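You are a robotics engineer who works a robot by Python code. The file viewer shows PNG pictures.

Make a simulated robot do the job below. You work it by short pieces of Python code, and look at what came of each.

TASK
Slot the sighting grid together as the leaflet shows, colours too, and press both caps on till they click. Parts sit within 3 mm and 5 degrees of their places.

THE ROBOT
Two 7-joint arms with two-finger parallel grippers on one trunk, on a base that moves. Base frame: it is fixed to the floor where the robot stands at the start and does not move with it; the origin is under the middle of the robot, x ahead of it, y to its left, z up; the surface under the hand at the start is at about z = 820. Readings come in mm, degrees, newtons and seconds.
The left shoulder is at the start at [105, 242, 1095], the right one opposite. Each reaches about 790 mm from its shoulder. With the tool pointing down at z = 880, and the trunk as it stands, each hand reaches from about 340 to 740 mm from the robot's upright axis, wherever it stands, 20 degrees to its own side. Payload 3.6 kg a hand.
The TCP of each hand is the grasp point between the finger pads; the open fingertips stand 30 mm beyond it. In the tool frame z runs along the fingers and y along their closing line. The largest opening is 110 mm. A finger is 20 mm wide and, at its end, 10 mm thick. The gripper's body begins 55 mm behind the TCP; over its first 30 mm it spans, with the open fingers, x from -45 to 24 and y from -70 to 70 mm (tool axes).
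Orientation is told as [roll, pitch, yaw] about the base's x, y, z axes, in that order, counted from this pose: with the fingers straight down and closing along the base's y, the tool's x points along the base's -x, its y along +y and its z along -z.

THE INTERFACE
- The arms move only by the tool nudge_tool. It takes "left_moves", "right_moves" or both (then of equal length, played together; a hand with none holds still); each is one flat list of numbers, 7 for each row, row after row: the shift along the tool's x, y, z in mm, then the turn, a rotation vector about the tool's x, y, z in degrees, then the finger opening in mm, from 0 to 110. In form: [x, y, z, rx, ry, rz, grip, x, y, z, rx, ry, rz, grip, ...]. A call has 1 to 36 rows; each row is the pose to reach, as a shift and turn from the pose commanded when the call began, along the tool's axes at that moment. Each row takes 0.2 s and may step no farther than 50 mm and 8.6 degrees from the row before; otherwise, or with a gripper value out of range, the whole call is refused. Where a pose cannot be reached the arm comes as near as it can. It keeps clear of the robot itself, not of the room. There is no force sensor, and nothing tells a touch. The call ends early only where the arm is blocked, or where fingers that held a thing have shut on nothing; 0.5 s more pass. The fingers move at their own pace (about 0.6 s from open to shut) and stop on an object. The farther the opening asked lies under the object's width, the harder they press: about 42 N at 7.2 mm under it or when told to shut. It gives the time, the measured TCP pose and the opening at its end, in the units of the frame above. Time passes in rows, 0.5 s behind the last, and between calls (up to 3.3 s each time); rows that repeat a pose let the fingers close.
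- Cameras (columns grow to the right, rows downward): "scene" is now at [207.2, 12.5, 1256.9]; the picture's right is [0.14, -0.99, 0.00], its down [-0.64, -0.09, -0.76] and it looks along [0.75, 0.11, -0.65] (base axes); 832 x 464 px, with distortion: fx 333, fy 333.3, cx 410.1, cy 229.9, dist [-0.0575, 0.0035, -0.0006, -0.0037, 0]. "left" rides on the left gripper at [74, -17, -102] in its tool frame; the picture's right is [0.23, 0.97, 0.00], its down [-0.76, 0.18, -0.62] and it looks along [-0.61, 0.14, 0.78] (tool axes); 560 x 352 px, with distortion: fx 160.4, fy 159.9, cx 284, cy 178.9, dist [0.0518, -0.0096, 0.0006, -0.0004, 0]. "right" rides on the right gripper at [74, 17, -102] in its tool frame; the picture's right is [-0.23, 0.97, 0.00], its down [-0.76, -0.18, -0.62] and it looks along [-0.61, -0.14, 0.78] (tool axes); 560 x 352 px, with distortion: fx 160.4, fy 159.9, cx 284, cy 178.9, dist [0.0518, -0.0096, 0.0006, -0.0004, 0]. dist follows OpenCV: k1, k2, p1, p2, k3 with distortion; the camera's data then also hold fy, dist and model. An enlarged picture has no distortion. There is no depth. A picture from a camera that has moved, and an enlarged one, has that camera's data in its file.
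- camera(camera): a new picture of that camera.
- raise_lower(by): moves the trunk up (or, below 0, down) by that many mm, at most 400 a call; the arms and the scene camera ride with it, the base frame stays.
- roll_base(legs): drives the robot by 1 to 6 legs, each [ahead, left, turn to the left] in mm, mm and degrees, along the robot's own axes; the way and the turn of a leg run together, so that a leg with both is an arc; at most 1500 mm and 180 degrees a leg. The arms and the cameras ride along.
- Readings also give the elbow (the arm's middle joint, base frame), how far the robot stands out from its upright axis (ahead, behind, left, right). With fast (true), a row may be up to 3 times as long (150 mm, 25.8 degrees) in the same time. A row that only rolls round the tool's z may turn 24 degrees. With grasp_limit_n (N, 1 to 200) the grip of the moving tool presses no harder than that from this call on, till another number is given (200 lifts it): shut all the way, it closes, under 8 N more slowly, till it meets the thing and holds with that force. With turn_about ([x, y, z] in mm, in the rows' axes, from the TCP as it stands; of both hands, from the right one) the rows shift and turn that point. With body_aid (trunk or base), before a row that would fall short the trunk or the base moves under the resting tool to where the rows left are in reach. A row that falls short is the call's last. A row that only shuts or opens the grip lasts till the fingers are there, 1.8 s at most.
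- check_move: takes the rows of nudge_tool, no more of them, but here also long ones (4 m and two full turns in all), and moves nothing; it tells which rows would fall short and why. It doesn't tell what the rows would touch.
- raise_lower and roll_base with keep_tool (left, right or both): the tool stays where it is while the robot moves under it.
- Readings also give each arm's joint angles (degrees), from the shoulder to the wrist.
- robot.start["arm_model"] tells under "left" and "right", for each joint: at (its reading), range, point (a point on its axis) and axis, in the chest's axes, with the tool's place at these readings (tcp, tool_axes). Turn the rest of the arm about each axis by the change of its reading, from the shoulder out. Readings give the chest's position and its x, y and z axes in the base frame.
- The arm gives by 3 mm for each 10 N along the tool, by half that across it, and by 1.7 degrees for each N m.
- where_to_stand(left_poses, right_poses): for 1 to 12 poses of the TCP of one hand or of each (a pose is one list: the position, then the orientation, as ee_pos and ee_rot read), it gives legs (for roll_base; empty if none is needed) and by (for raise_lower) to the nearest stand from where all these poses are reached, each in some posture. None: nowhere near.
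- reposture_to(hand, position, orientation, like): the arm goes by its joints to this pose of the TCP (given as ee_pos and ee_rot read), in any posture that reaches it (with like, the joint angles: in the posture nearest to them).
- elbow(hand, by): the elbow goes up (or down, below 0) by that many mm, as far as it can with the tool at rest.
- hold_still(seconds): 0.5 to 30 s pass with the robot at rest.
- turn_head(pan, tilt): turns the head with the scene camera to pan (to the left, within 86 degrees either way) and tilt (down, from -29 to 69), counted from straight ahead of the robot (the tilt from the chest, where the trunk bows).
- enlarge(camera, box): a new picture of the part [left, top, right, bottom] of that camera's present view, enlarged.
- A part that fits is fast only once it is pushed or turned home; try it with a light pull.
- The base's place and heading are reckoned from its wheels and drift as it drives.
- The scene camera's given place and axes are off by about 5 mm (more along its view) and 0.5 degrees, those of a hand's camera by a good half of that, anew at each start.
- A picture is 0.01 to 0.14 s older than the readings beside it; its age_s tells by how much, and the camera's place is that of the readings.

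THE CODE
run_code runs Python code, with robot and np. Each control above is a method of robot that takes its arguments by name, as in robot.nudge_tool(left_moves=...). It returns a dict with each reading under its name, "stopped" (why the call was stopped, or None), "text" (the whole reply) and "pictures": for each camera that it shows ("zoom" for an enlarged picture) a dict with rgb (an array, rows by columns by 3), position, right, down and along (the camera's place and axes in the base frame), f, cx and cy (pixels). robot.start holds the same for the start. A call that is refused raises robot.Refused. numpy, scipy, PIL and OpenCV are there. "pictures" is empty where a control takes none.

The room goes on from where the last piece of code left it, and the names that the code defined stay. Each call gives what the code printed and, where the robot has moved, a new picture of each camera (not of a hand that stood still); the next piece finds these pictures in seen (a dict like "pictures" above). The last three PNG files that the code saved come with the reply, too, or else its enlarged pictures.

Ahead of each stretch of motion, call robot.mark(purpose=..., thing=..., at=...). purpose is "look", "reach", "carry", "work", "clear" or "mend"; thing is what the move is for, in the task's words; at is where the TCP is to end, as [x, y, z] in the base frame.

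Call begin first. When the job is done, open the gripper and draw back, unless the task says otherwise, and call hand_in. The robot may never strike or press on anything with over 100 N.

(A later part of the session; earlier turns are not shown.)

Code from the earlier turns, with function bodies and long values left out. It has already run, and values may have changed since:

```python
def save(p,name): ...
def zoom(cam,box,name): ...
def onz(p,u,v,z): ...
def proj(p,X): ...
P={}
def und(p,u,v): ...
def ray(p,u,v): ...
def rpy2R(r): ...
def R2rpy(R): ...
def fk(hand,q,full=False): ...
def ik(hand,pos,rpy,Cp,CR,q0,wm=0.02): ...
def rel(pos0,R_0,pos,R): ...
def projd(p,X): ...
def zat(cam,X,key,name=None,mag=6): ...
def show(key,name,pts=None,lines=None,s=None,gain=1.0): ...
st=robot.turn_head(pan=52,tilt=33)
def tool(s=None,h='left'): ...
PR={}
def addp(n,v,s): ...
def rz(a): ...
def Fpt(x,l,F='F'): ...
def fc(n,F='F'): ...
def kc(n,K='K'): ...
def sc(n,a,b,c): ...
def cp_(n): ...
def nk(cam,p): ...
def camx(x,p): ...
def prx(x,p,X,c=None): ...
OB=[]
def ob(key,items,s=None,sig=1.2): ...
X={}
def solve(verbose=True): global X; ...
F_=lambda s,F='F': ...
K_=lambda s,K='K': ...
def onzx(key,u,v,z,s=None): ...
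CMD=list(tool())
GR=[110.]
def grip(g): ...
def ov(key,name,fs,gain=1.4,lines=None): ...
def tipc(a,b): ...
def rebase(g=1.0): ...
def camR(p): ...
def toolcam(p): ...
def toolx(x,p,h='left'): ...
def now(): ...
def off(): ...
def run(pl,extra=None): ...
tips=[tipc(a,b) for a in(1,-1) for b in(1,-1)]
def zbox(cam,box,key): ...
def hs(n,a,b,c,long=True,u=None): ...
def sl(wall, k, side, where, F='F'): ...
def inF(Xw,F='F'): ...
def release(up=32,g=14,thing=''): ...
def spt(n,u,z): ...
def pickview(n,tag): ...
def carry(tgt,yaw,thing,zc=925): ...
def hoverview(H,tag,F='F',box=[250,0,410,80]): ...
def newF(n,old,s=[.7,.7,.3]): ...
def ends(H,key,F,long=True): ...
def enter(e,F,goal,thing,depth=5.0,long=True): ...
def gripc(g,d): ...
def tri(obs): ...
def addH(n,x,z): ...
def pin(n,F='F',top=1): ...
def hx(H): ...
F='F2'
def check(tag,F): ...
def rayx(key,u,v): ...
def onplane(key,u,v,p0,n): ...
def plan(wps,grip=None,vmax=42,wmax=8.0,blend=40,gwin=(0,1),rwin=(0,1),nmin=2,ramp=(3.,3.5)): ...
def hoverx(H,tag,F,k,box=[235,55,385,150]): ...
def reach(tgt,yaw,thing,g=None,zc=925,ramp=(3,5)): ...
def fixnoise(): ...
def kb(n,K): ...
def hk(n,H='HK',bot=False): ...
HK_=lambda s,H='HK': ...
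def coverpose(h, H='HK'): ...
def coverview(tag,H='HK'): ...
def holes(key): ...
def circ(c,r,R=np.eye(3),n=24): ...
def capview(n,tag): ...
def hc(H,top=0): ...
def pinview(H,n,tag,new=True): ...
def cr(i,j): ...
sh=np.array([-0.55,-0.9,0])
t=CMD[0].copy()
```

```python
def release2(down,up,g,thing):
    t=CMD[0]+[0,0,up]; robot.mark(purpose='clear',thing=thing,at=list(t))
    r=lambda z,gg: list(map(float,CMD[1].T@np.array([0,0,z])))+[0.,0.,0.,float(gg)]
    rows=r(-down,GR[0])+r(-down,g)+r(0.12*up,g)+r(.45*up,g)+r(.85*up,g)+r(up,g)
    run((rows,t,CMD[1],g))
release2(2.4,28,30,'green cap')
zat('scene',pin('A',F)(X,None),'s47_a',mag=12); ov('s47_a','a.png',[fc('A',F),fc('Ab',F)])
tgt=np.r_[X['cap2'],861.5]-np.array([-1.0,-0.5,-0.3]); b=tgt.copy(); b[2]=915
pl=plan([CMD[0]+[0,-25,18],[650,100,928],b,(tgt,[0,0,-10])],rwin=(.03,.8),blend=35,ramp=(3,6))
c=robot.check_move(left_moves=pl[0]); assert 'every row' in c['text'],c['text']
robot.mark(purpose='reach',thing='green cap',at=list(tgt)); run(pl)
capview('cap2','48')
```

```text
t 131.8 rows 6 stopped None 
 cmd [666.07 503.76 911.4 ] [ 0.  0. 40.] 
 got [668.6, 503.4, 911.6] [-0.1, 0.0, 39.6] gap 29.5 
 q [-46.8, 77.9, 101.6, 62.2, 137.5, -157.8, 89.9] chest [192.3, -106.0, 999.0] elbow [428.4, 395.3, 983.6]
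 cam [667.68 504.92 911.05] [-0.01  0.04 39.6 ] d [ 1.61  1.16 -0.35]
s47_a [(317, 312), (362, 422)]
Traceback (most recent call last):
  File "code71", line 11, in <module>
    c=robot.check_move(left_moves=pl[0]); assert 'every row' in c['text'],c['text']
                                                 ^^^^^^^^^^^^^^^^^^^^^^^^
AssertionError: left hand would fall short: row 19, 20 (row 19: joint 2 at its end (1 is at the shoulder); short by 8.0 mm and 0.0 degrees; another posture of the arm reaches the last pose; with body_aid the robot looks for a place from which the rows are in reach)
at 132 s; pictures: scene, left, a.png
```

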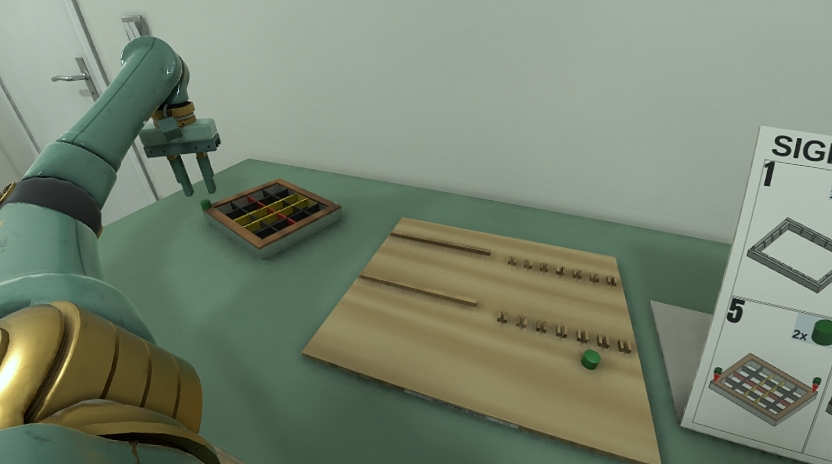

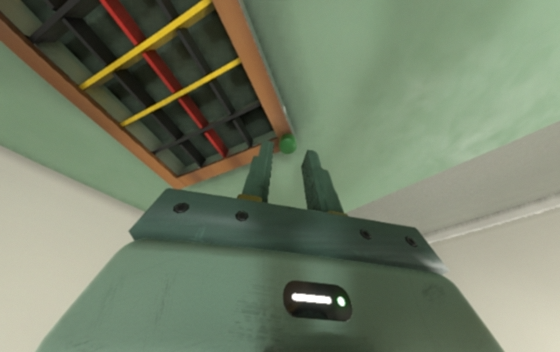

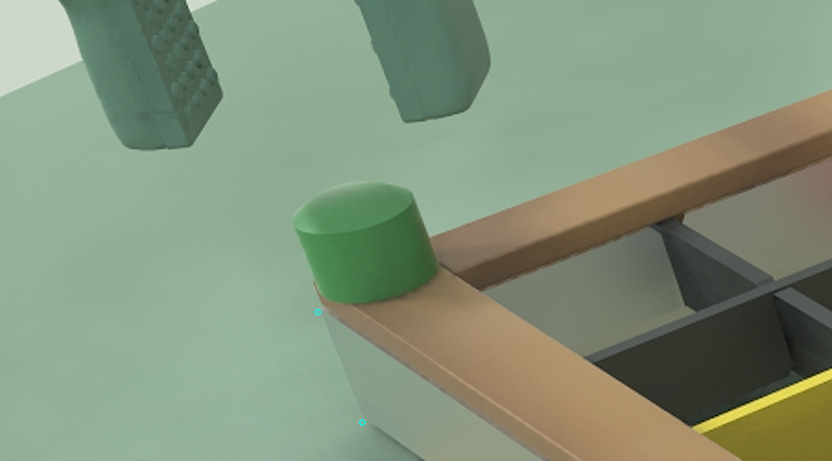

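```python
for wp in ([[760,300,935],[740,0,935]],[[700,420,960],[800,100,950]],[[600,300,930],[600,0,930]]):
    for yaw,rw in ((-10,(.03,.8)),(-40,(0,.3)),(10,(.6,.9))):
        pl=plan([CMD[0]+[0,-25,18]]+wp+[b,(tgt,[0,0,yaw])],rwin=rw,blend=35,ramp=(3,6))
        print(wp,yaw,robot.check_move(left_moves=pl[0])['text'][:130])
Cp=np.array(st['chest position']); CR=np.array(st['chest axes']).T; q0=np.array(st['left_joint angles'])
for pos,yaw,seed in (([640,20,960],-5,[112,62,-82,112,140,-125,105]),([630,-100,945],-10,[110,45,-80,112,140,-128,120]),([616,-182,925],-10,[110,32,-80,105,140,-128,130])):
    q1,e_=ik('left',np.array(pos),[0,0,yaw],Cp,CR,np.array(seed,float)); print(pos,q1,e_)
    for s in np.linspace(0,1,11):
        p,R,pts=fk('left',q0+s*(q1-q0),True); print('   ',(CR@p+Cp).round(0),R2rpy(CR@R).round(0),(CR@pts[3]+Cp).round(0))
```

```text
[[760, 300, 935], [740, 0, 935]] -10 left hand would fall short: row 21, 22 (row 21: joint 2 at its end (1 is at the shoulder); short by 10.0 mm and 0.0 degrees; anoth
[[760, 300, 935], [740, 0, 935]] -40 left hand would fall short: row 25, 26, 27, 28 (row 25: joint 2 at its end (1 is at the shoulder); short by 11.0 mm and 0.0 degree
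[[760, 300, 935], [740, 0, 935]] 10 left hand would fall short: row 21, 22 (row 21: joint 2 at its end (1 is at the shoulder); short by 10.0 mm and 0.0 degrees; anoth
[[700, 420, 960], [800, 100, 950]] -10 left hand would fall short: row 4, 5, 6, 7, 21, 22, 24 (row 4: joint 1, 6 at its end (1 is at the shoulder); short by 31.0 mm and 
[[700, 420, 960], [800, 100, 950]] -40 left hand would fall short: row 5, 6, 7, 8, 9, 10, 11, 26, 27, 28, 29 (row 5: joint 1, 6 at its end (1 is at the shoulder); short 
[[700, 420, 960], [800, 100, 950]] 10 left hand would fall short: row 4, 5, 6, 7, 21, 22 (row 4: joint 1, 6 at its end (1 is at the shoulder); short by 31.0 mm and 0.0 
[[600, 300, 930], [600, 0, 930]] -10 left hand would fall short: row 10, 11, 12, 13, 20, 21 (row 10: joint 1, 5 at its end (1 is at the shoulder); short by 31.0 mm and
[[600, 300, 930], [600, 0, 930]] -40 left hand would fall short: row 14, 15, 16, 17, 24, 27 (row 14: joint 1, 5 at its end (1 is at the shoulder); short by 41.0 mm and
[[600, 300, 930], [600, 0, 930]] 10 left hand would fall short: row 10, 11, 12, 13, 20, 21 (row 10: joint 1, 5 at its end (1 is at the shoulder); short by 31.0 mm and
[640, 20, 960] [ 135.59   66.56  -87.97  116.15  161.7  -136.76  126.52] 0.009031364540774753
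    [668. 503. 912.] [-0. -0. 40.] [427. 395. 984.]
    [687. 462. 886.] [-4.  2. 38.] [432. 391. 961.]
    [708. 408. 865.] [-8.  5. 34.] [444. 383. 941.]
    [729. 343. 855.] [-12.   6.  29.] [463. 371. 926.]
    [744. 271. 858.] [-15.   7.  22.] [485. 355. 918.]
    [748. 199. 872.] [-17.   7.  15.] [510. 338. 919.]
    [741. 134. 893.] [-18.   6.   8.] [534. 320. 931.]
    [723.  80. 916.] [-16.   4.   2.] [554. 304. 952.]
    [697.  42. 937.] [-12.   3.  -2.] [567. 292. 982.]
    [668.  22. 951.] [-6.  1. -5.] [ 571.  284. 1018.]
    [640.  20. 960.] [-0. -0. -5.] [ 565.  283. 1055.]
[630, -100, 945] [ 126.35   45.92  -82.28  108.75  153.91 -130.86  130.19] 0.004294482378514293
    [668. 503. 912.] [-0. -0. 40.] [427. 395. 984.]
    [674. 474. 873.] [-4.  4. 41.] [423. 394. 955.]
    [689. 424. 834.] [-9.  8. 39.] [430. 386. 924.]
    [711. 354. 804.] [-14.  13.  35.] [448. 369. 895.]
    [734. 267. 794.] [-18.  16.  28.] [475. 345. 874.]
    [747. 171. 805.] [-22.  18.  20.] [509. 315. 866.]
    [745.  78. 833.] [-24.  17.  10.] [546. 281. 875.]
    [725.  -2. 870.] [-23.  14.   2.] [580. 248. 900.]
    [693. -60. 905.] [-18.  10.  -5.] [605. 218. 942.]
    [658. -93. 930.] [-10.   5.  -9.] [618. 194. 996.]
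    [ 630. -100.  945.] [ -0.  -0. -10.] [ 615.  179. 1058.]
[616, -182, 925] [ 120.87   31.48  -79.97  100.57  147.83 -129.56  134.89] 0.0025012810797599033
    [668. 503. 912.] [-0. -0. 40.] [427. 395. 984.]
    [663. 483. 863.] [-4.  5. 43.] [417. 395. 951.]
    [672. 438. 809.] [-8. 11. 44.] [419. 387. 912.]
    [693. 365. 765.] [-13.  18.  41.] [435. 367. 874.]
    [720. 267. 743.] [-18.  23.  34.] [464. 336. 845.]
    [739. 156. 750.] [-23.  26.  25.] [503. 296. 831.]
    [742.  45. 782.] [-26.  26.  14.] [545. 251. 836.]
    [723. -52. 828.] [-25.  22.   4.] [585. 204. 863.]
    [ 686. -125.  873.] [-20.  16.  -4.] [615. 161. 910.]
    [ 646. -168.  906.] [-11.   9.  -9.] [630. 125. 973.]
    [ 616. -182.  925.] [ -0.  -0. -10.] [ 627.   98. 1044.]
at 132 s; pictures: scene
```

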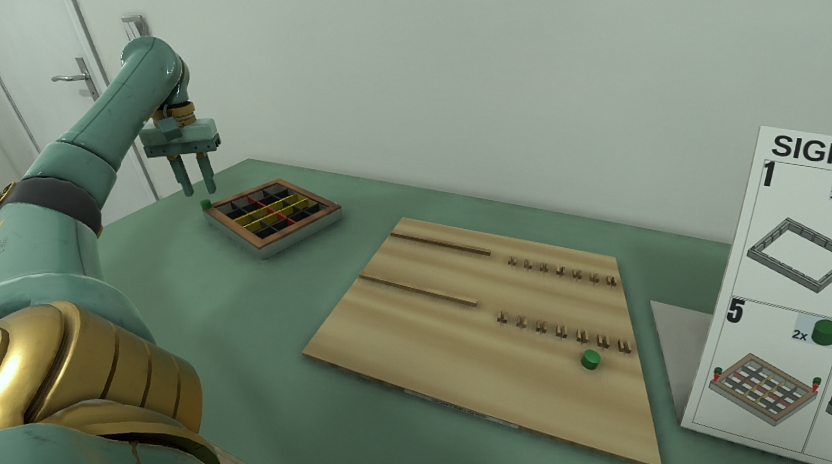

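```python
Hh=np.array([onzx('s40_c',u,v,X['ztray'][0]) for u,v in [(488,38),(541,52),(600,67),(620,71),(636,78),(656,82),(716,98),(773,112)]]); print(Hh)
c2=np.r_[X['cap2'],X['ztray'][0]]
for yaw,pit in ((-35,-8),(-40,-6),(-40,-8),(-40,-10),(-50,-7)):
    Rt=rpy2R([0,pit,yaw]); tg=c2+[0,0,8]-Rt@[0,0,25.5]-np.array([-1.0,-0.5,0]); b=tg.copy(); b[2]=915
    pl=plan([CMD[0]+[0,-25,18],[650,100,928],b,(tg,Rt)],rwin=(.03,.8),blend=35,ramp=(3,6),grip=26)
    print(yaw,pit,robot.check_move(left_moves=pl[0])['text'][:130], ((Hh-c2)@rz(yaw))[:,:2].round(0).tolist())
```

```text
[[ 643.6  -168.66  827.34]
 [ 644.44 -180.4   827.34]
 [ 645.55 -193.23  827.34]
 [ 646.26 -197.53  827.34]
 [ 645.63 -200.92  827.34]
 [ 646.34 -205.18  827.34]
 [ 647.19 -217.74  827.34]
 [ 648.36 -229.49  827.34]]
-35 -8 every row is in reach [[15.0, 29.0], [23.0, 19.0], [31.0, 10.0], [34.0, 6.0], [35.0, 3.0], [38.0, 0.0], [46.0, -10.0], [54.0, -19.0]]
-40 -6 every row is in reach [[13.0, 30.0], [21.0, 21.0], [30.0, 12.0], [33.0, 9.0], [35.0, 6.0], [38.0, 4.0], [47.0, -6.0], [55.0, -14.0]]
-40 -8 every row is in reach [[13.0, 30.0], [21.0, 21.0], [30.0, 12.0], [33.0, 9.0], [35.0, 6.0], [38.0, 4.0], [47.0, -6.0], [55.0, -14.0]]
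-40 -10 every row is in reach [[13.0, 30.0], [21.0, 21.0], [30.0, 12.0], [33.0, 9.0], [35.0, 6.0], [38.0, 4.0], [47.0, -6.0], [55.0, -14.0]]
-50 -7 every row is in reach [[7.0, 32.0], [17.0, 25.0], [27.0, 17.0], [31.0, 15.0], [33.0, 12.0], [37.0, 10.0], [47.0, 3.0], [57.0, -4.0]]
at 132 s; pictures: scene
```

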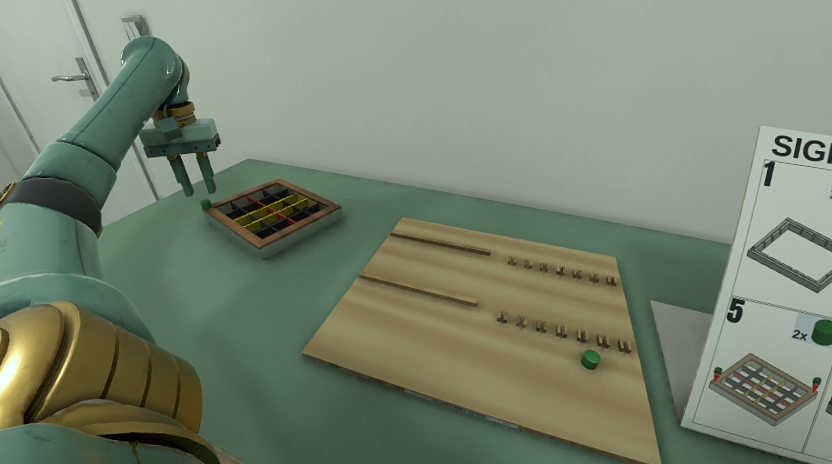

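```python
Rt=rpy2R([0,-8,-35]); tg=c2+[0,0,8]-Rt@[0,0,25.0]-np.array([-1.0,-0.5,0]); b=tg.copy(); b[2]=915
pl=plan([CMD[0]+[0,-25,14],[650,100,928],b,(tg,Rt)],rwin=(.03,.8),blend=35,ramp=(3,7),grip=26)
c=robot.check_move(left_moves=pl[0]); assert 'every row' in c['text'],c['text']
robot.mark(purpose='reach',thing='green cap',at=list(tg)); run(pl)
capview('cap2','48')
```

```text
t 136.7 rows 23 stopped None 
 cmd [ 612.93 -180.83  860.1 ] [  0.  -8. -35.] 
 got [611.6, -180.1, 860.0] [-0.2, -8.1, -35.2] gap 26.6 
 q [-53.2, 144.6, 81.7, 111.7, 125.3, -99.7, 98.2] chest [191.7, -105.9, 1000.5] elbow [623.8, 121.5, 1062.2]
 cam [ 612.9  -180.67  861.02] [ -0.2   -8.12 -35.22] d [-0.04  0.16  0.92]
l48_b [(714, 454), (362, 379), (641, 662), (315, 599)]
s48_a [(300, 218), (422, 324), (364, 169), (487, 270)]
cap top in tool [-0.17 -1.01 20.62]
at 137 s; pictures: scene, left, b.png, c.png
```

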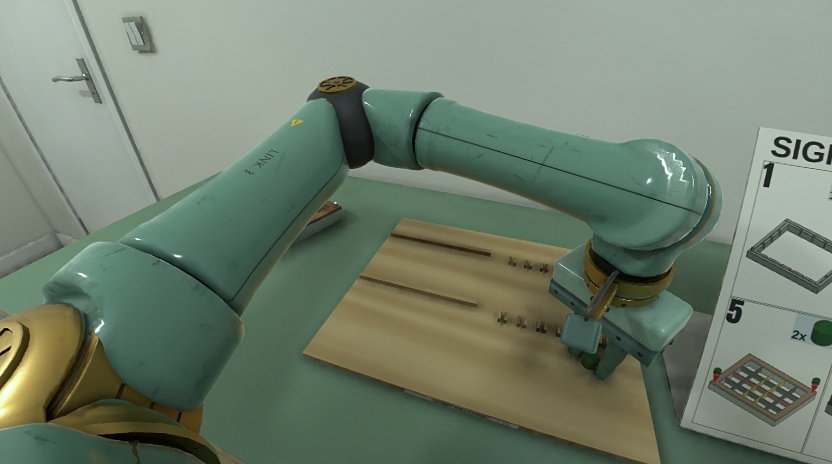

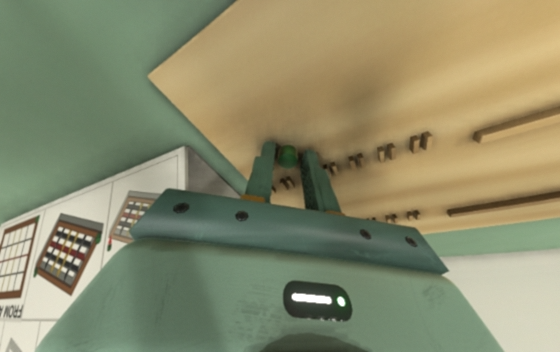

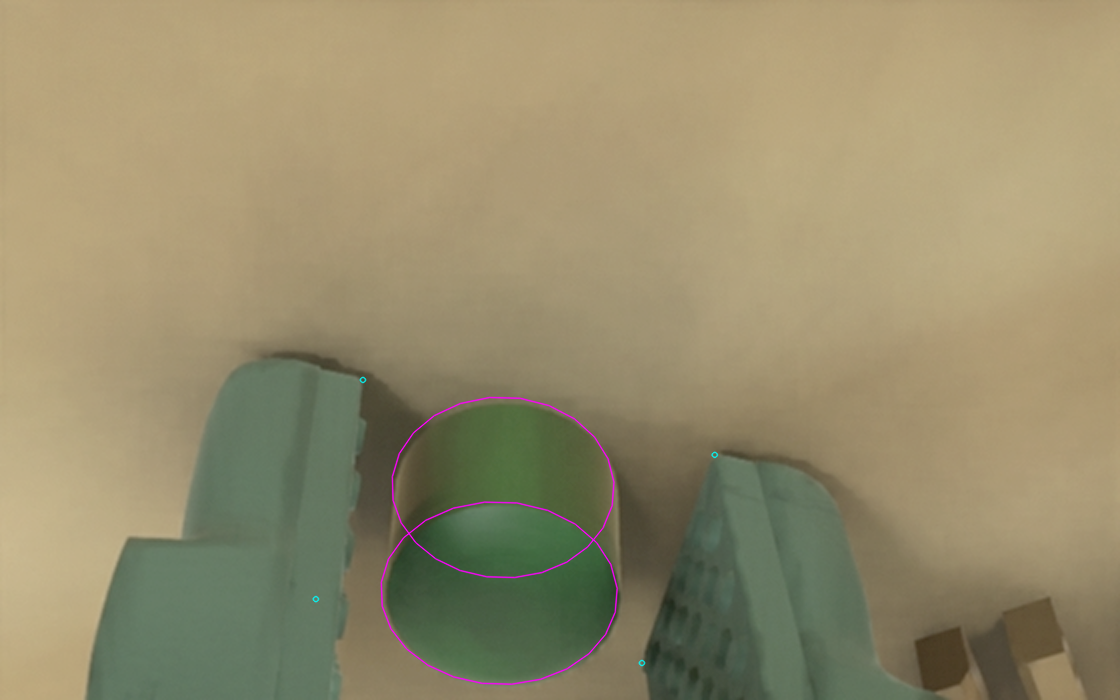

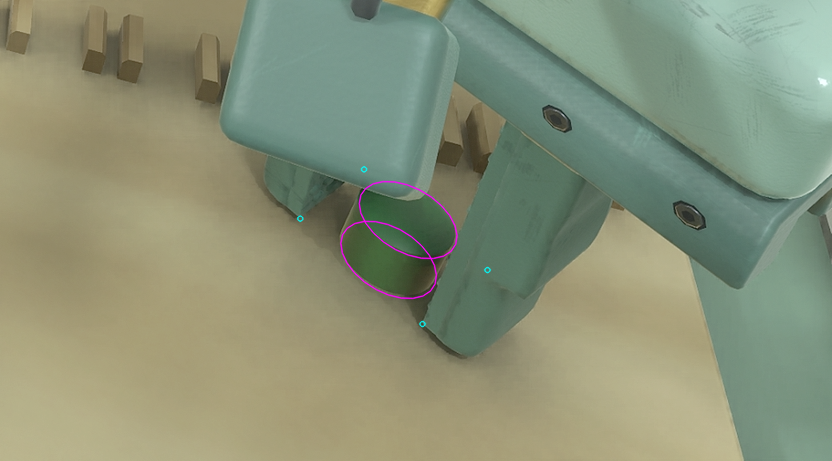

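```python
tp,tR=now(); AX=tR.T@[0,0,1]; AX[1]=0; AX/=np.linalg.norm(AX)
hb=tR.T@(c2-tp); hb[1]=0; print(hb,AX)
gripc(0,CMD[1]@[0,-0.7,0]); assert 14<st['left_finger_gap']<18.5
addp('HC2',hb+AX*0.4,[1,.3,1]); X['HC2']=PR['HC2'][0].copy()
def hc(H,top=0):
    ax=AX if H=='HC2' else np.array([0,0,-1.])
    def f(x,p):
        tp,tR=toolx(x,p); return tp+tR@(x[H]+ax*top*12.5)
    return f
Rt=rpy2R([0,-8.1,20]); pc=pin('C',F)(X,None); tgt=pc+[0,0,4]-Rt@X['HC2']-np.array([1.8,0.3,0.3])
a=CMD[0].copy(); a[2]=915; b=tgt.copy(); b[2]=925
pl=plan([a,[660,-30,925],b,(tgt,Rt)],rwin=(.2,.88),blend=30,ramp=(4,5))
c=robot.check_move(left_moves=pl[0]); assert 'every row' in c['text'],c['text']
robot.mark(purpose='carry',thing='green cap',at=list(tgt)); run(pl)
def pinview(H,n,tag,new=True):
    if new:
        zbox('left',[245,115,340,175],'l%s_a'%tag); zat('scene',pin(n,F)(X,None),'s%s_a'%tag,mag=12); zbox('left',[260,20,500,220],'l%s_b'%tag)
    p=P['l%s_a'%tag]
    L=circ(hc(H)(X,p),9)+circ(hc(H,1)(X,p),9)+circ(pin(n,F)(X,None),2.05)+circ(pin(n,F)(X,None)-[0,0,9],3)
    ov('l%s_a'%tag,'a.png',[fc(n,F),fc(n+'b',F),fc(n+'ib',F),fc(n+'i',F)],lines=L); ov('s%s_a'%tag,'c.png',[fc(n,F),fc(n+'b',F),pin(n,F),hc(H,1)]+tips[:2],lines=L); ov('l%s_b'%tag,'b.png',[cr(i,j) for i in(-1.5,-.5,.5,1.5) for j in(-1,0)]+[fc('Cib',F)])
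    print('cap bottom - pin top',hc(H)(X,p)-pin(n,F)(X,None))
pinview('HC2','C','49')
```

```text
[ 1.71  0.   33.78] [-0.14  0.   -0.99]
t 137.5 rows 2 stopped None 
 cmd [ 612.53 -181.41  860.1 ] [  0.  -8. -35.] 
 got [612.5, -181.3, 860.9] [-0.2, -8.0, -35.2] gap 16.9 
 q [-53.1, 144.7, 81.7, 111.7, 125.5, -99.7, 98.3] chest [191.8, -105.9, 1000.4] elbow [621.1, 123.0, 1064.8]
 cam [ 611.35 -180.91  860.94] [ -0.16  -8.12 -35.22] d [-1.19  0.5   0.84]
t 141.5 rows 18 stopped None 
 cmd [771.46 274.55 892.5 ] [ 0.  -8.1 20. ] 
 got [773.6, 273.8, 890.5] [-0.1, -8.2, 19.7] gap 16.9 
 q [-28.0, 90.6, 64.9, 89.4, 127.8, -124.5, 89.1] chest [192.1, -105.8, 1000.0] elbow [489.1, 363.2, 1000.4]
 cam [772.8  274.47 891.1 ] [-0.15 -8.16 19.81] d [ 1.34 -0.07 -1.4 ]
l49_a [(390, 327), (405, 196), (642, 207), (650, 339)]
s49_a [(450, 297), (465, 411), (370, 229), (359, 149), (298, 235), (410, 239)]
l49_b [(473, 436), (608, 356), (528, 507), (653, 444), (572, 566), (690, 515), (609, 614), (720, 572), (292, 387)]
cap bottom - pin top [-0.39 -0.45  2.31]
at 142 s; pictures: scene, left, a.png, c.png, b.png
```

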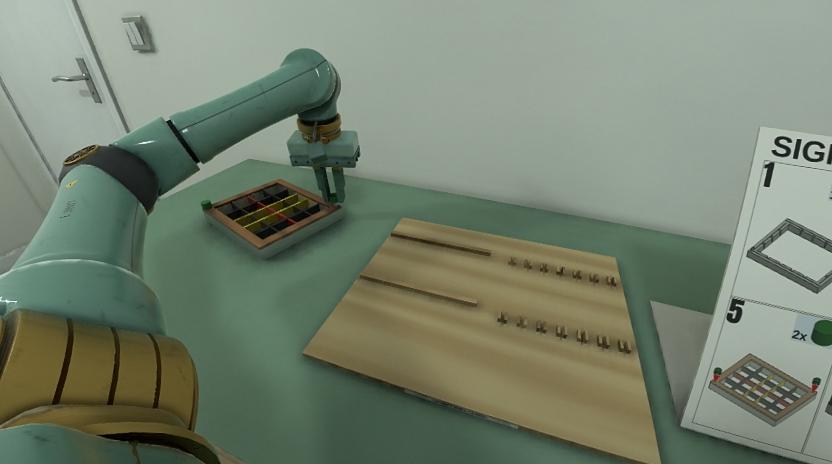

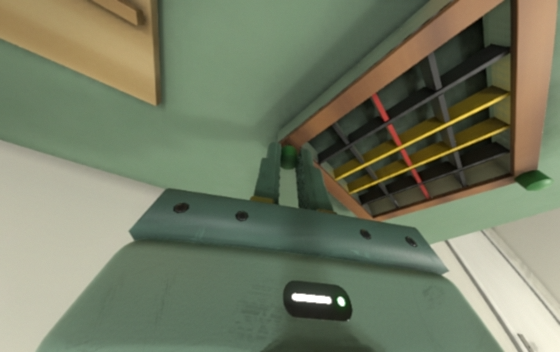

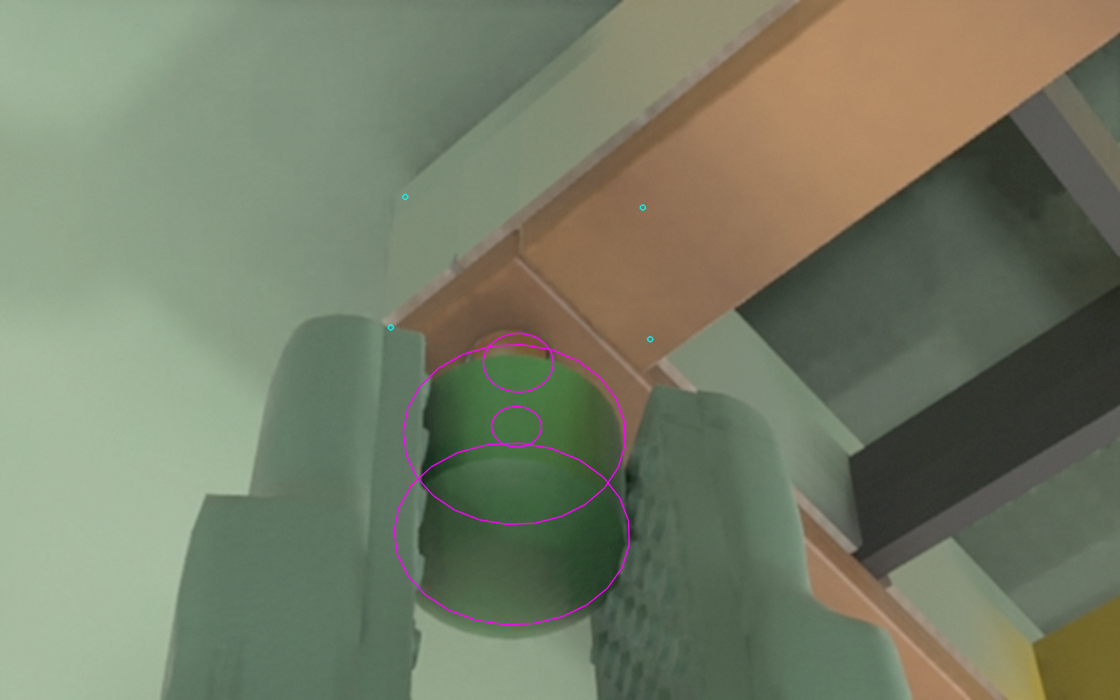

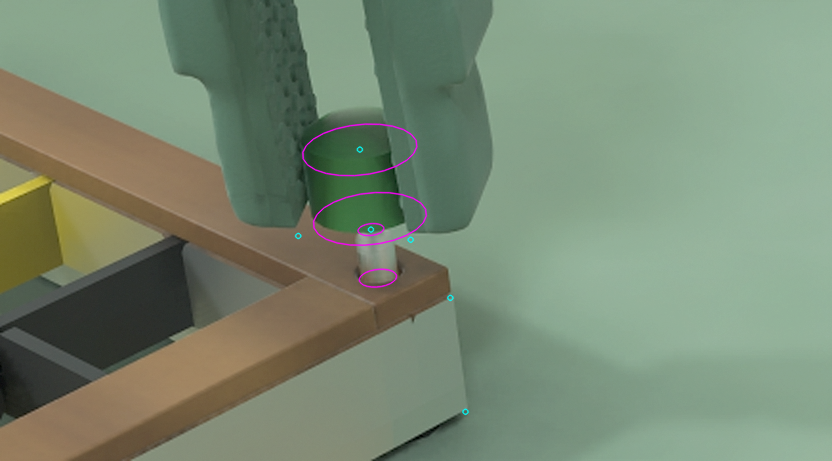

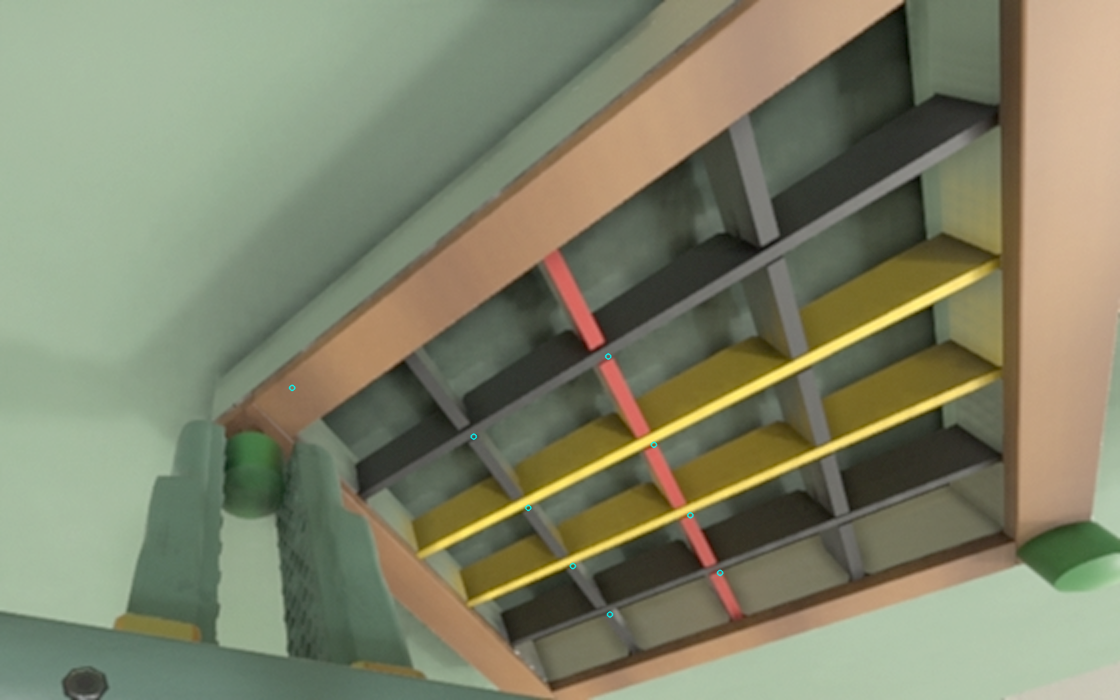

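```python
newF('F3','F2',[.5,.5,.2]); F='F3'
def cr(i,j,F=F): return lambda x,p: Fpt(x,[i*x['slot'][0],j*x['slot'][0],0],F)
OB[:]=[o for o in OB if o[0]!='l43_b']
ob('l49_a',[(hc('HC2',1),512,548),(fc('C',F),383,320),(fc('Cb',F),398,189),(tipc(1,-1),427,333),(tipc(1,1),655,383)],sig=2)
ob('l49_b',[(cr(-1.5,-1),469,432),(cr(-1.5,0),602,353),(cr(-.5,-1),524,503),(cr(-.5,0),648,441),(cr(.5,-1),569,562),(cr(.5,0),685,512),(cr(1.5,-1),607,610),(cr(1.5,0),715,570),(cr(-1.5,1),773,250),(cr(-.5,1),802,364)],sig=2)
ob('s49_a',[(fc('C',F),451,297),(fc('Cb',F),466,411),(pin('C',F),371,230)],sig=1.5)
ob('s49_a',[(hc('HC2',1),359,135),(tipc(1,1),297,228),(tipc(1,-1),409,232)],sig=2.5)
fixnoise(); solve(['HC2','F2','F3','n_left_%.1f'%st['t']])
pinview('HC2','C','49',new=False)
```

```text
rms 0.52
  out 2 fr_a (127.0, 240.0) [-3.01 -1.08]
  out 8 fr_b (722.0, 241.0) [ 1.32 -2.68]
  out 72 h1_e (294.0, 221.0) [-4.25 -1.37]
  out 411 l43_a (184.75, 152.75) [ 2.53 -0.42]
HC2 [ 1.13  0.01 32.75] +- [0.51 0.21 0.64]
F2 [722.32 390.31  76.03] +- [0.28 0.27 0.06]
F3 [722.41 390.17  75.99] +- [0.42 0.41 0.15]
n_left_141.5 [-0.22  0.21  1.24  0.03  0.02  0.01] +- [0.48 0.47 0.38 0.08 0.08 0.08]
l49_a [(385, 319), (400, 190), (636, 200), (644, 331)]
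s49_a [(451, 297), (466, 411), (372, 229), (357, 136), (295, 228), (408, 232)]
l49_b [(470, 433), (603, 354), (525, 505), (649, 442), (569, 563), (686, 512), (606, 611), (715, 569), (290, 385)]
cap bottom - pin top [-0.3   0.02  4.47]
at 142 s; pictures: a.png, c.png, b.png
```

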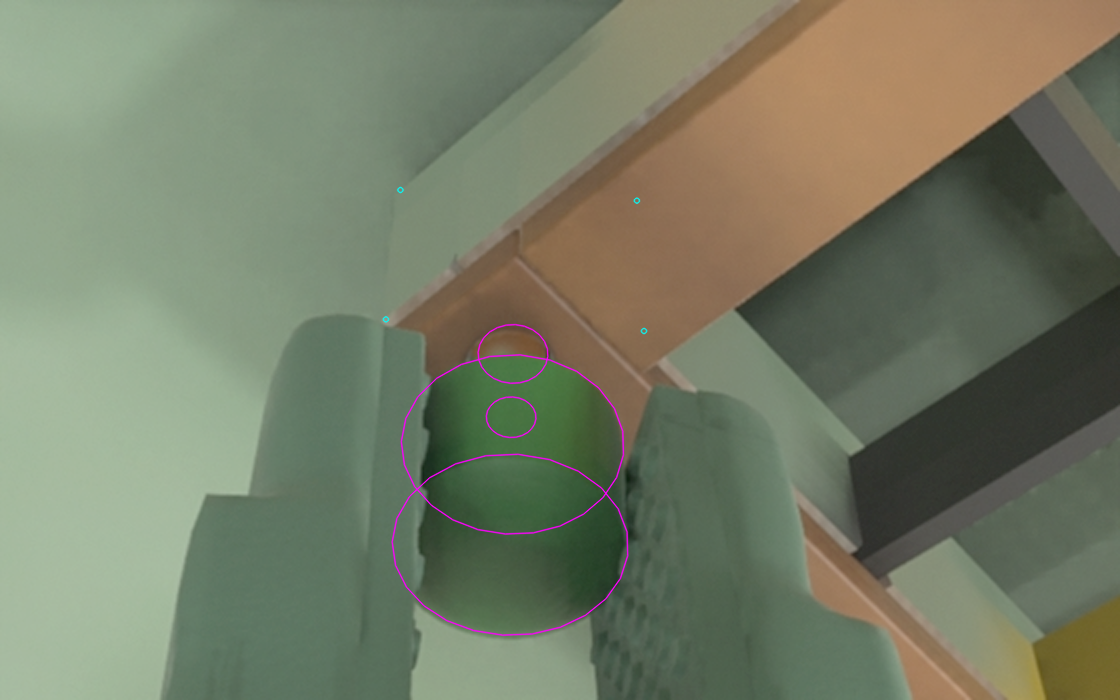

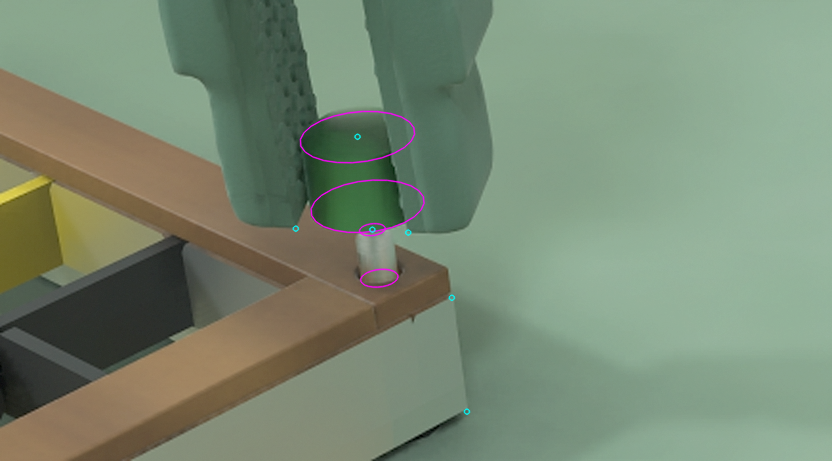

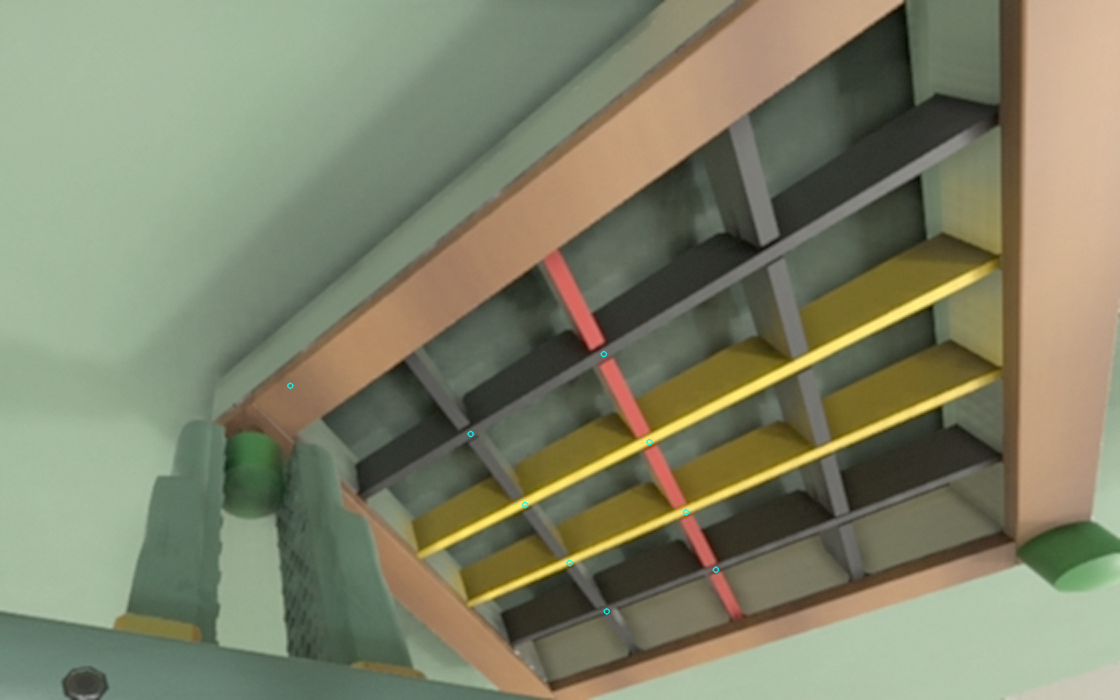

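```python
t=CMD[0]+[0.3,0,-8.8]
robot.mark(purpose='carry',thing='green cap',at=list(t))
run(plan([(t,None)],vmax=3.5))
pinview('HC2','C','50'); show('s50_a','d.png',gain=1.4)
dz=(now()[0][2]+st['left_ee_pos'][2])/2-CMD[0][2]; print('lag',dz)
if dz<1.3:
    robot.mark(purpose='work',thing='green cap',at=list(CMD[0]+[0,0,-4]))
    run(plan([(CMD[0]+[0,0,-12.3],None)],vmax=3.5))
    pinview('HC2','C','51'); show('s51_a','b.png',gain=1.4)
```

```text
t 142.6 rows 5 stopped None 
 cmd [771.76 274.55 883.7 ] [ 0.  -8.1 20. ] 
 got [774.0, 273.5, 882.1] [0.0, -8.1, 19.7] gap 16.9 
 q [-28.5, 90.3, 64.0, 89.7, 126.5, -122.4, 88.0] chest [192.0, -105.8, 1000.0] elbow [485.8, 364.1, 1001.2]
 cam [773.78 274.73 883.99] [-0.05 -8.01 19.72] d [2.02 0.18 0.29]
l50_a [(385, 366), (400, 228), (645, 239), (654, 378)]
s50_a [(451, 291), (466, 404), (373, 223), (368, 174), (307, 264), (418, 269)]
l50_b [(481, 448), (621, 366), (536, 520), (667, 456), (581, 578), (703, 527), (619, 627), (733, 585), (293, 397)]
cap bottom - pin top [ 0.81  0.07 -3.89]
lag -0.6542403142135527
t 144.1 rows 7 stopped None 
 cmd [771.76 274.55 871.4 ] [ 0.  -8.1 20. ] 
 got [772.7, 273.9, 879.7] [0.0, -8.4, 19.8] gap 16.9 
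 q [-28.7, 90.0, 63.4, 90.1, 125.2, -120.9, 87.2] chest [189.9, -105.0, 1000.2] elbow [480.8, 365.3, 999.1]
 cam [771.83 273.49 879.77] [-0.05 -8.58 19.84] d [ 0.07 -1.06  8.37]
l51_a [(384, 414), (399, 269), (647, 280), (655, 427)]
s51_a [(451, 295), (466, 408), (373, 228), (372, 207), (311, 298), (422, 302)]
l51_b [(483, 464), (626, 384), (538, 534), (671, 472), (583, 592), (706, 542), (620, 639), (735, 599), (293, 410)]
cap bottom - pin top [-0.83 -1.06 -8.08]
at 144 s; pictures: scene, left, a.png, c.png, b.png
```

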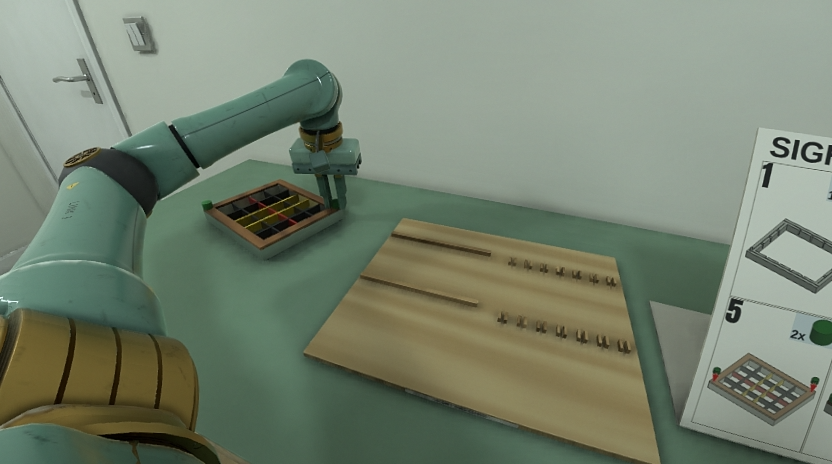

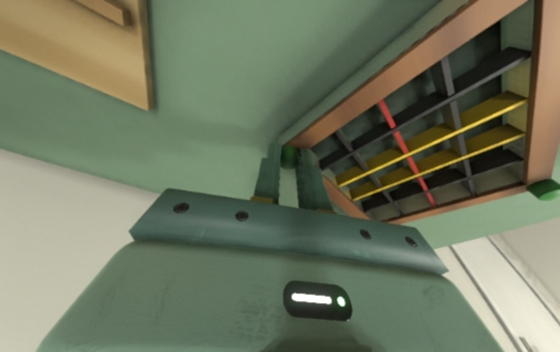

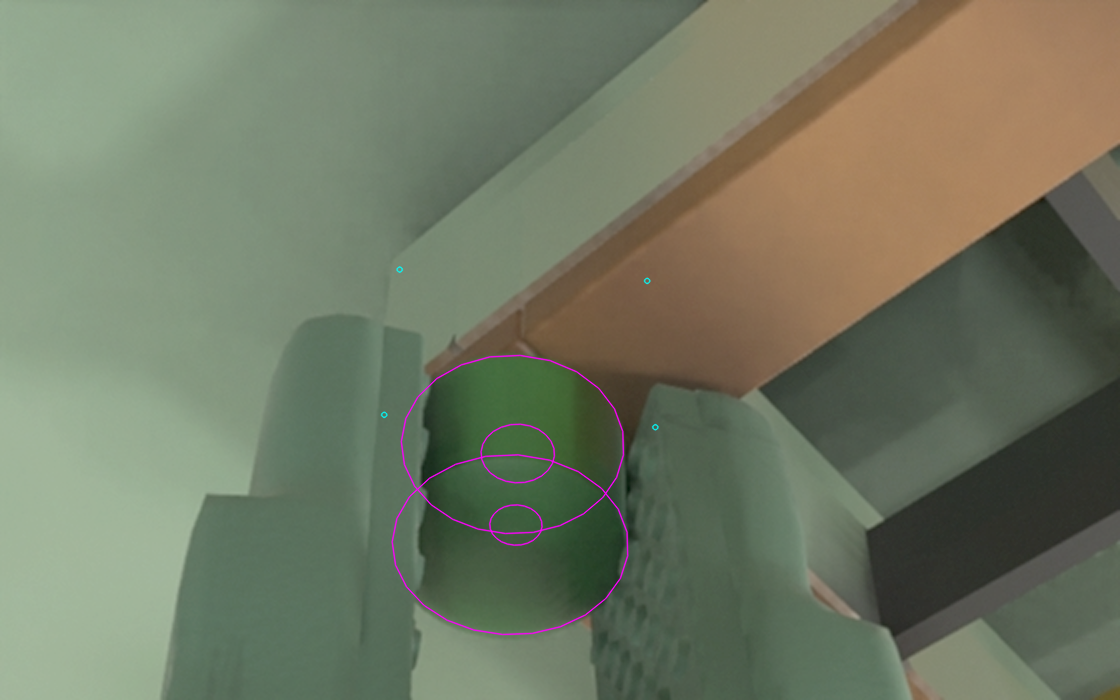

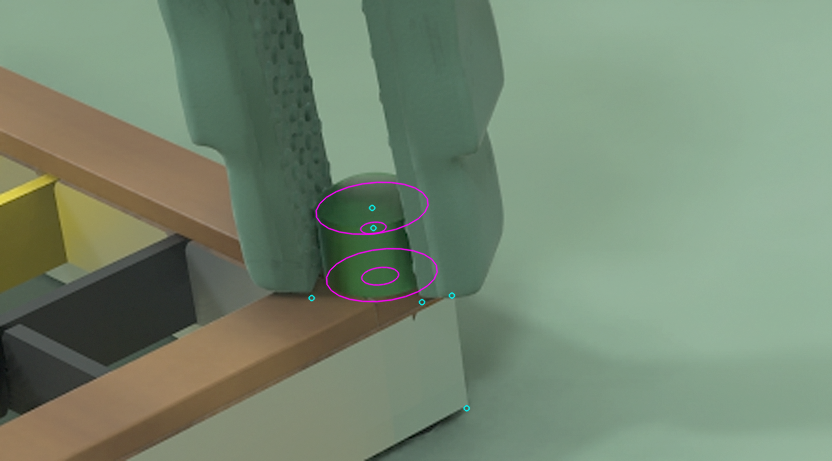

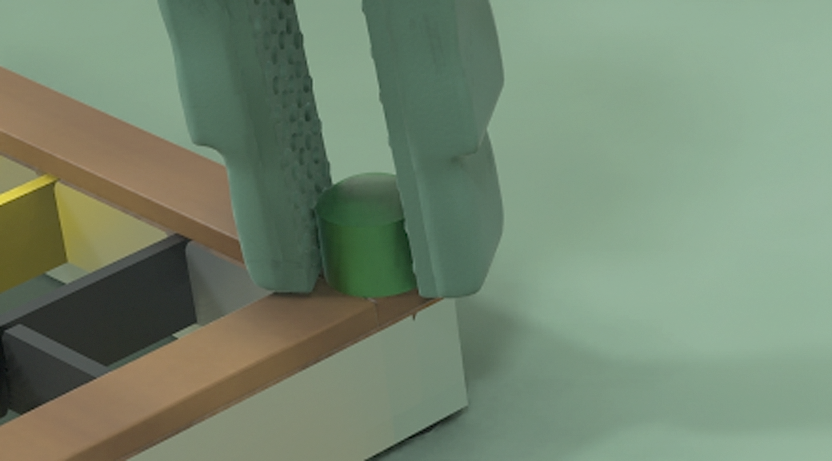

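```python
t=CMD[0].copy(); t[2]=879.8+3.6
robot.mark(purpose='work',thing='green cap',at=list(t))
run(plan([(t,None)],vmax=5))
pinview('HC2','C','52'); show('s52_a','b.png',gain=1.4)
```

```text
t 145.3 rows 4 stopped None 
 cmd [771.76 274.55 883.4 ] [ 0.  -8.1 20. ] 
 got [773.0, 273.4, 881.0] [-0.2, -8.2, 19.9] gap 16.9 
 q [-28.0, 90.0, 63.5, 89.9, 126.3, -122.2, 87.8] chest [191.5, -105.4, 998.6] elbow [482.9, 366.4, 1000.2]
 cam [773.6  274.1  882.43] [-0.17 -8.06 19.75] d [ 1.84 -0.45 -0.97]
l52_a [(391, 382), (405, 242), (652, 253), (660, 394)]
s52_a [(455, 297), (471, 413), (375, 228), (374, 188), (312, 280), (425, 284)]
l52_b [(484, 453), (626, 371), (539, 525), (671, 461), (584, 584), (707, 533), (622, 632), (736, 590), (295, 401)]
cap bottom - pin top [ 0.68 -0.62 -5.45]
at 145 s; pictures: scene, a.png, c.png, b.png
```

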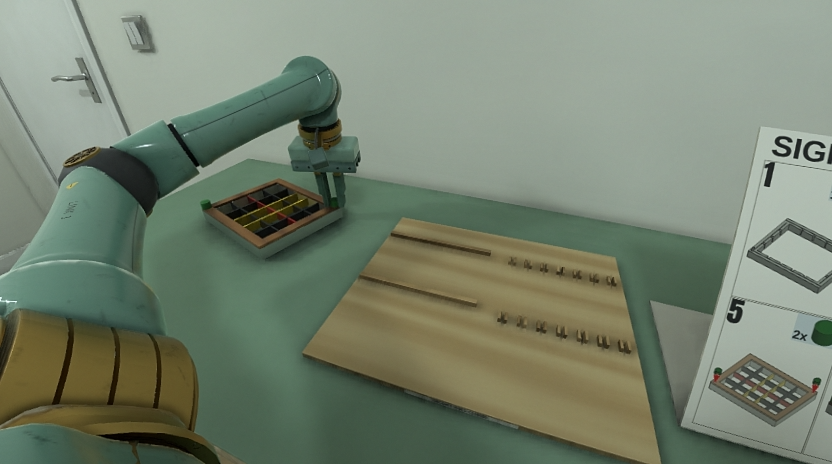

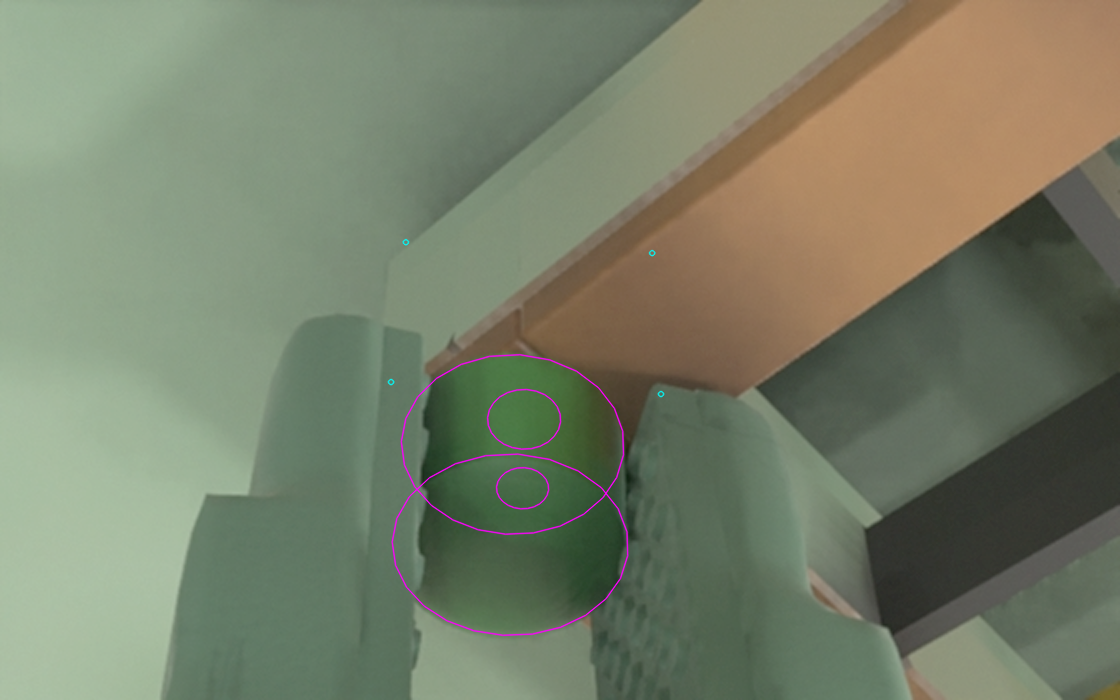

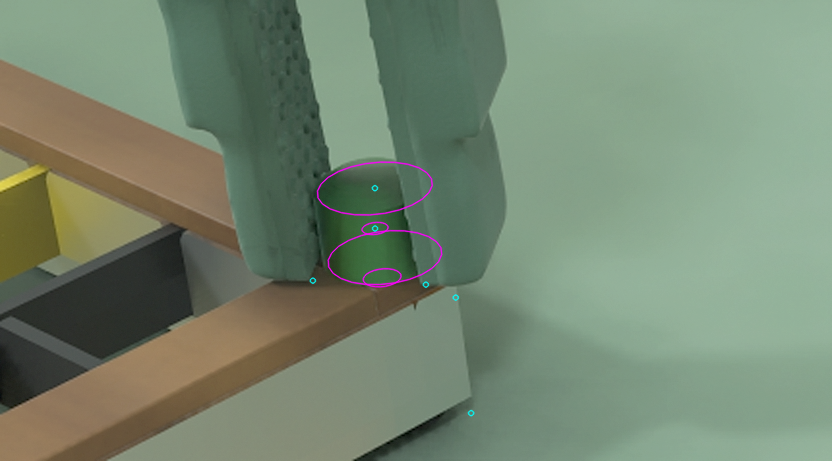

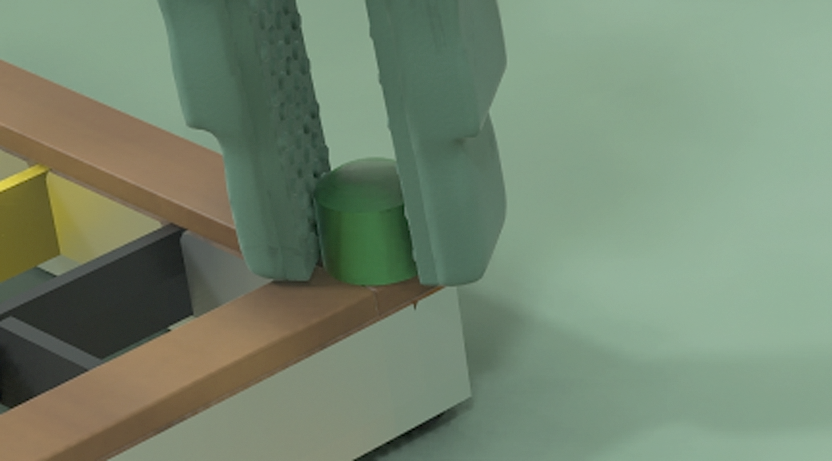

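```python
end=np.array([715,195,985.])
r_=lambda z,gg: list(map(float,CMD[1].T@np.array([0,0,z])))+[0.,0.,0.,float(gg)]
pre=r_(-3.3,0)+r_(-3.3,40)
GR[0]=40
pl=plan([CMD[0]+[0,0,55],(end,None)],blend=25,vmax=32)
pl=(pre+pl[0],)+pl[1:]
c=robot.check_move(left_moves=pl[0]); assert 'every row' in c['text'],c['text']
robot.mark(purpose='clear',thing='green cap',at=list(end)); run(pl)
check('53',F)
zat('scene',pin('C',F)(X,None),'s53_c','b.png',mag=12)
zat('left',Fpt(X,[0,0,0],F),'l53','c.png',mag=2.3)
```

```text
t 148.0 rows 11 stopped None 
 cmd [715. 195. 985.] [ 0.  -8.1 20. ] 
 got [714.2, 194.7, 985.9] [-0.1, -8.2, 20.0] gap 39.9 
 q [-11.9, 96.8, 62.6, 102.2, 156.9, -150.2, 126.1] chest [191.1, -105.6, 998.8] elbow [498.2, 353.3, 1038.6]
 cam [715.73 195.3  986.88] [-0.16 -8.08 19.87] d [0.73 0.3  1.88]
s53_a [(10, 224), (75, 220), (330, 442), (350, 398), (777, 214), (713, 217), (439, 62)]
at 148 s; pictures: scene, left, a.png, b.png, c.png
```

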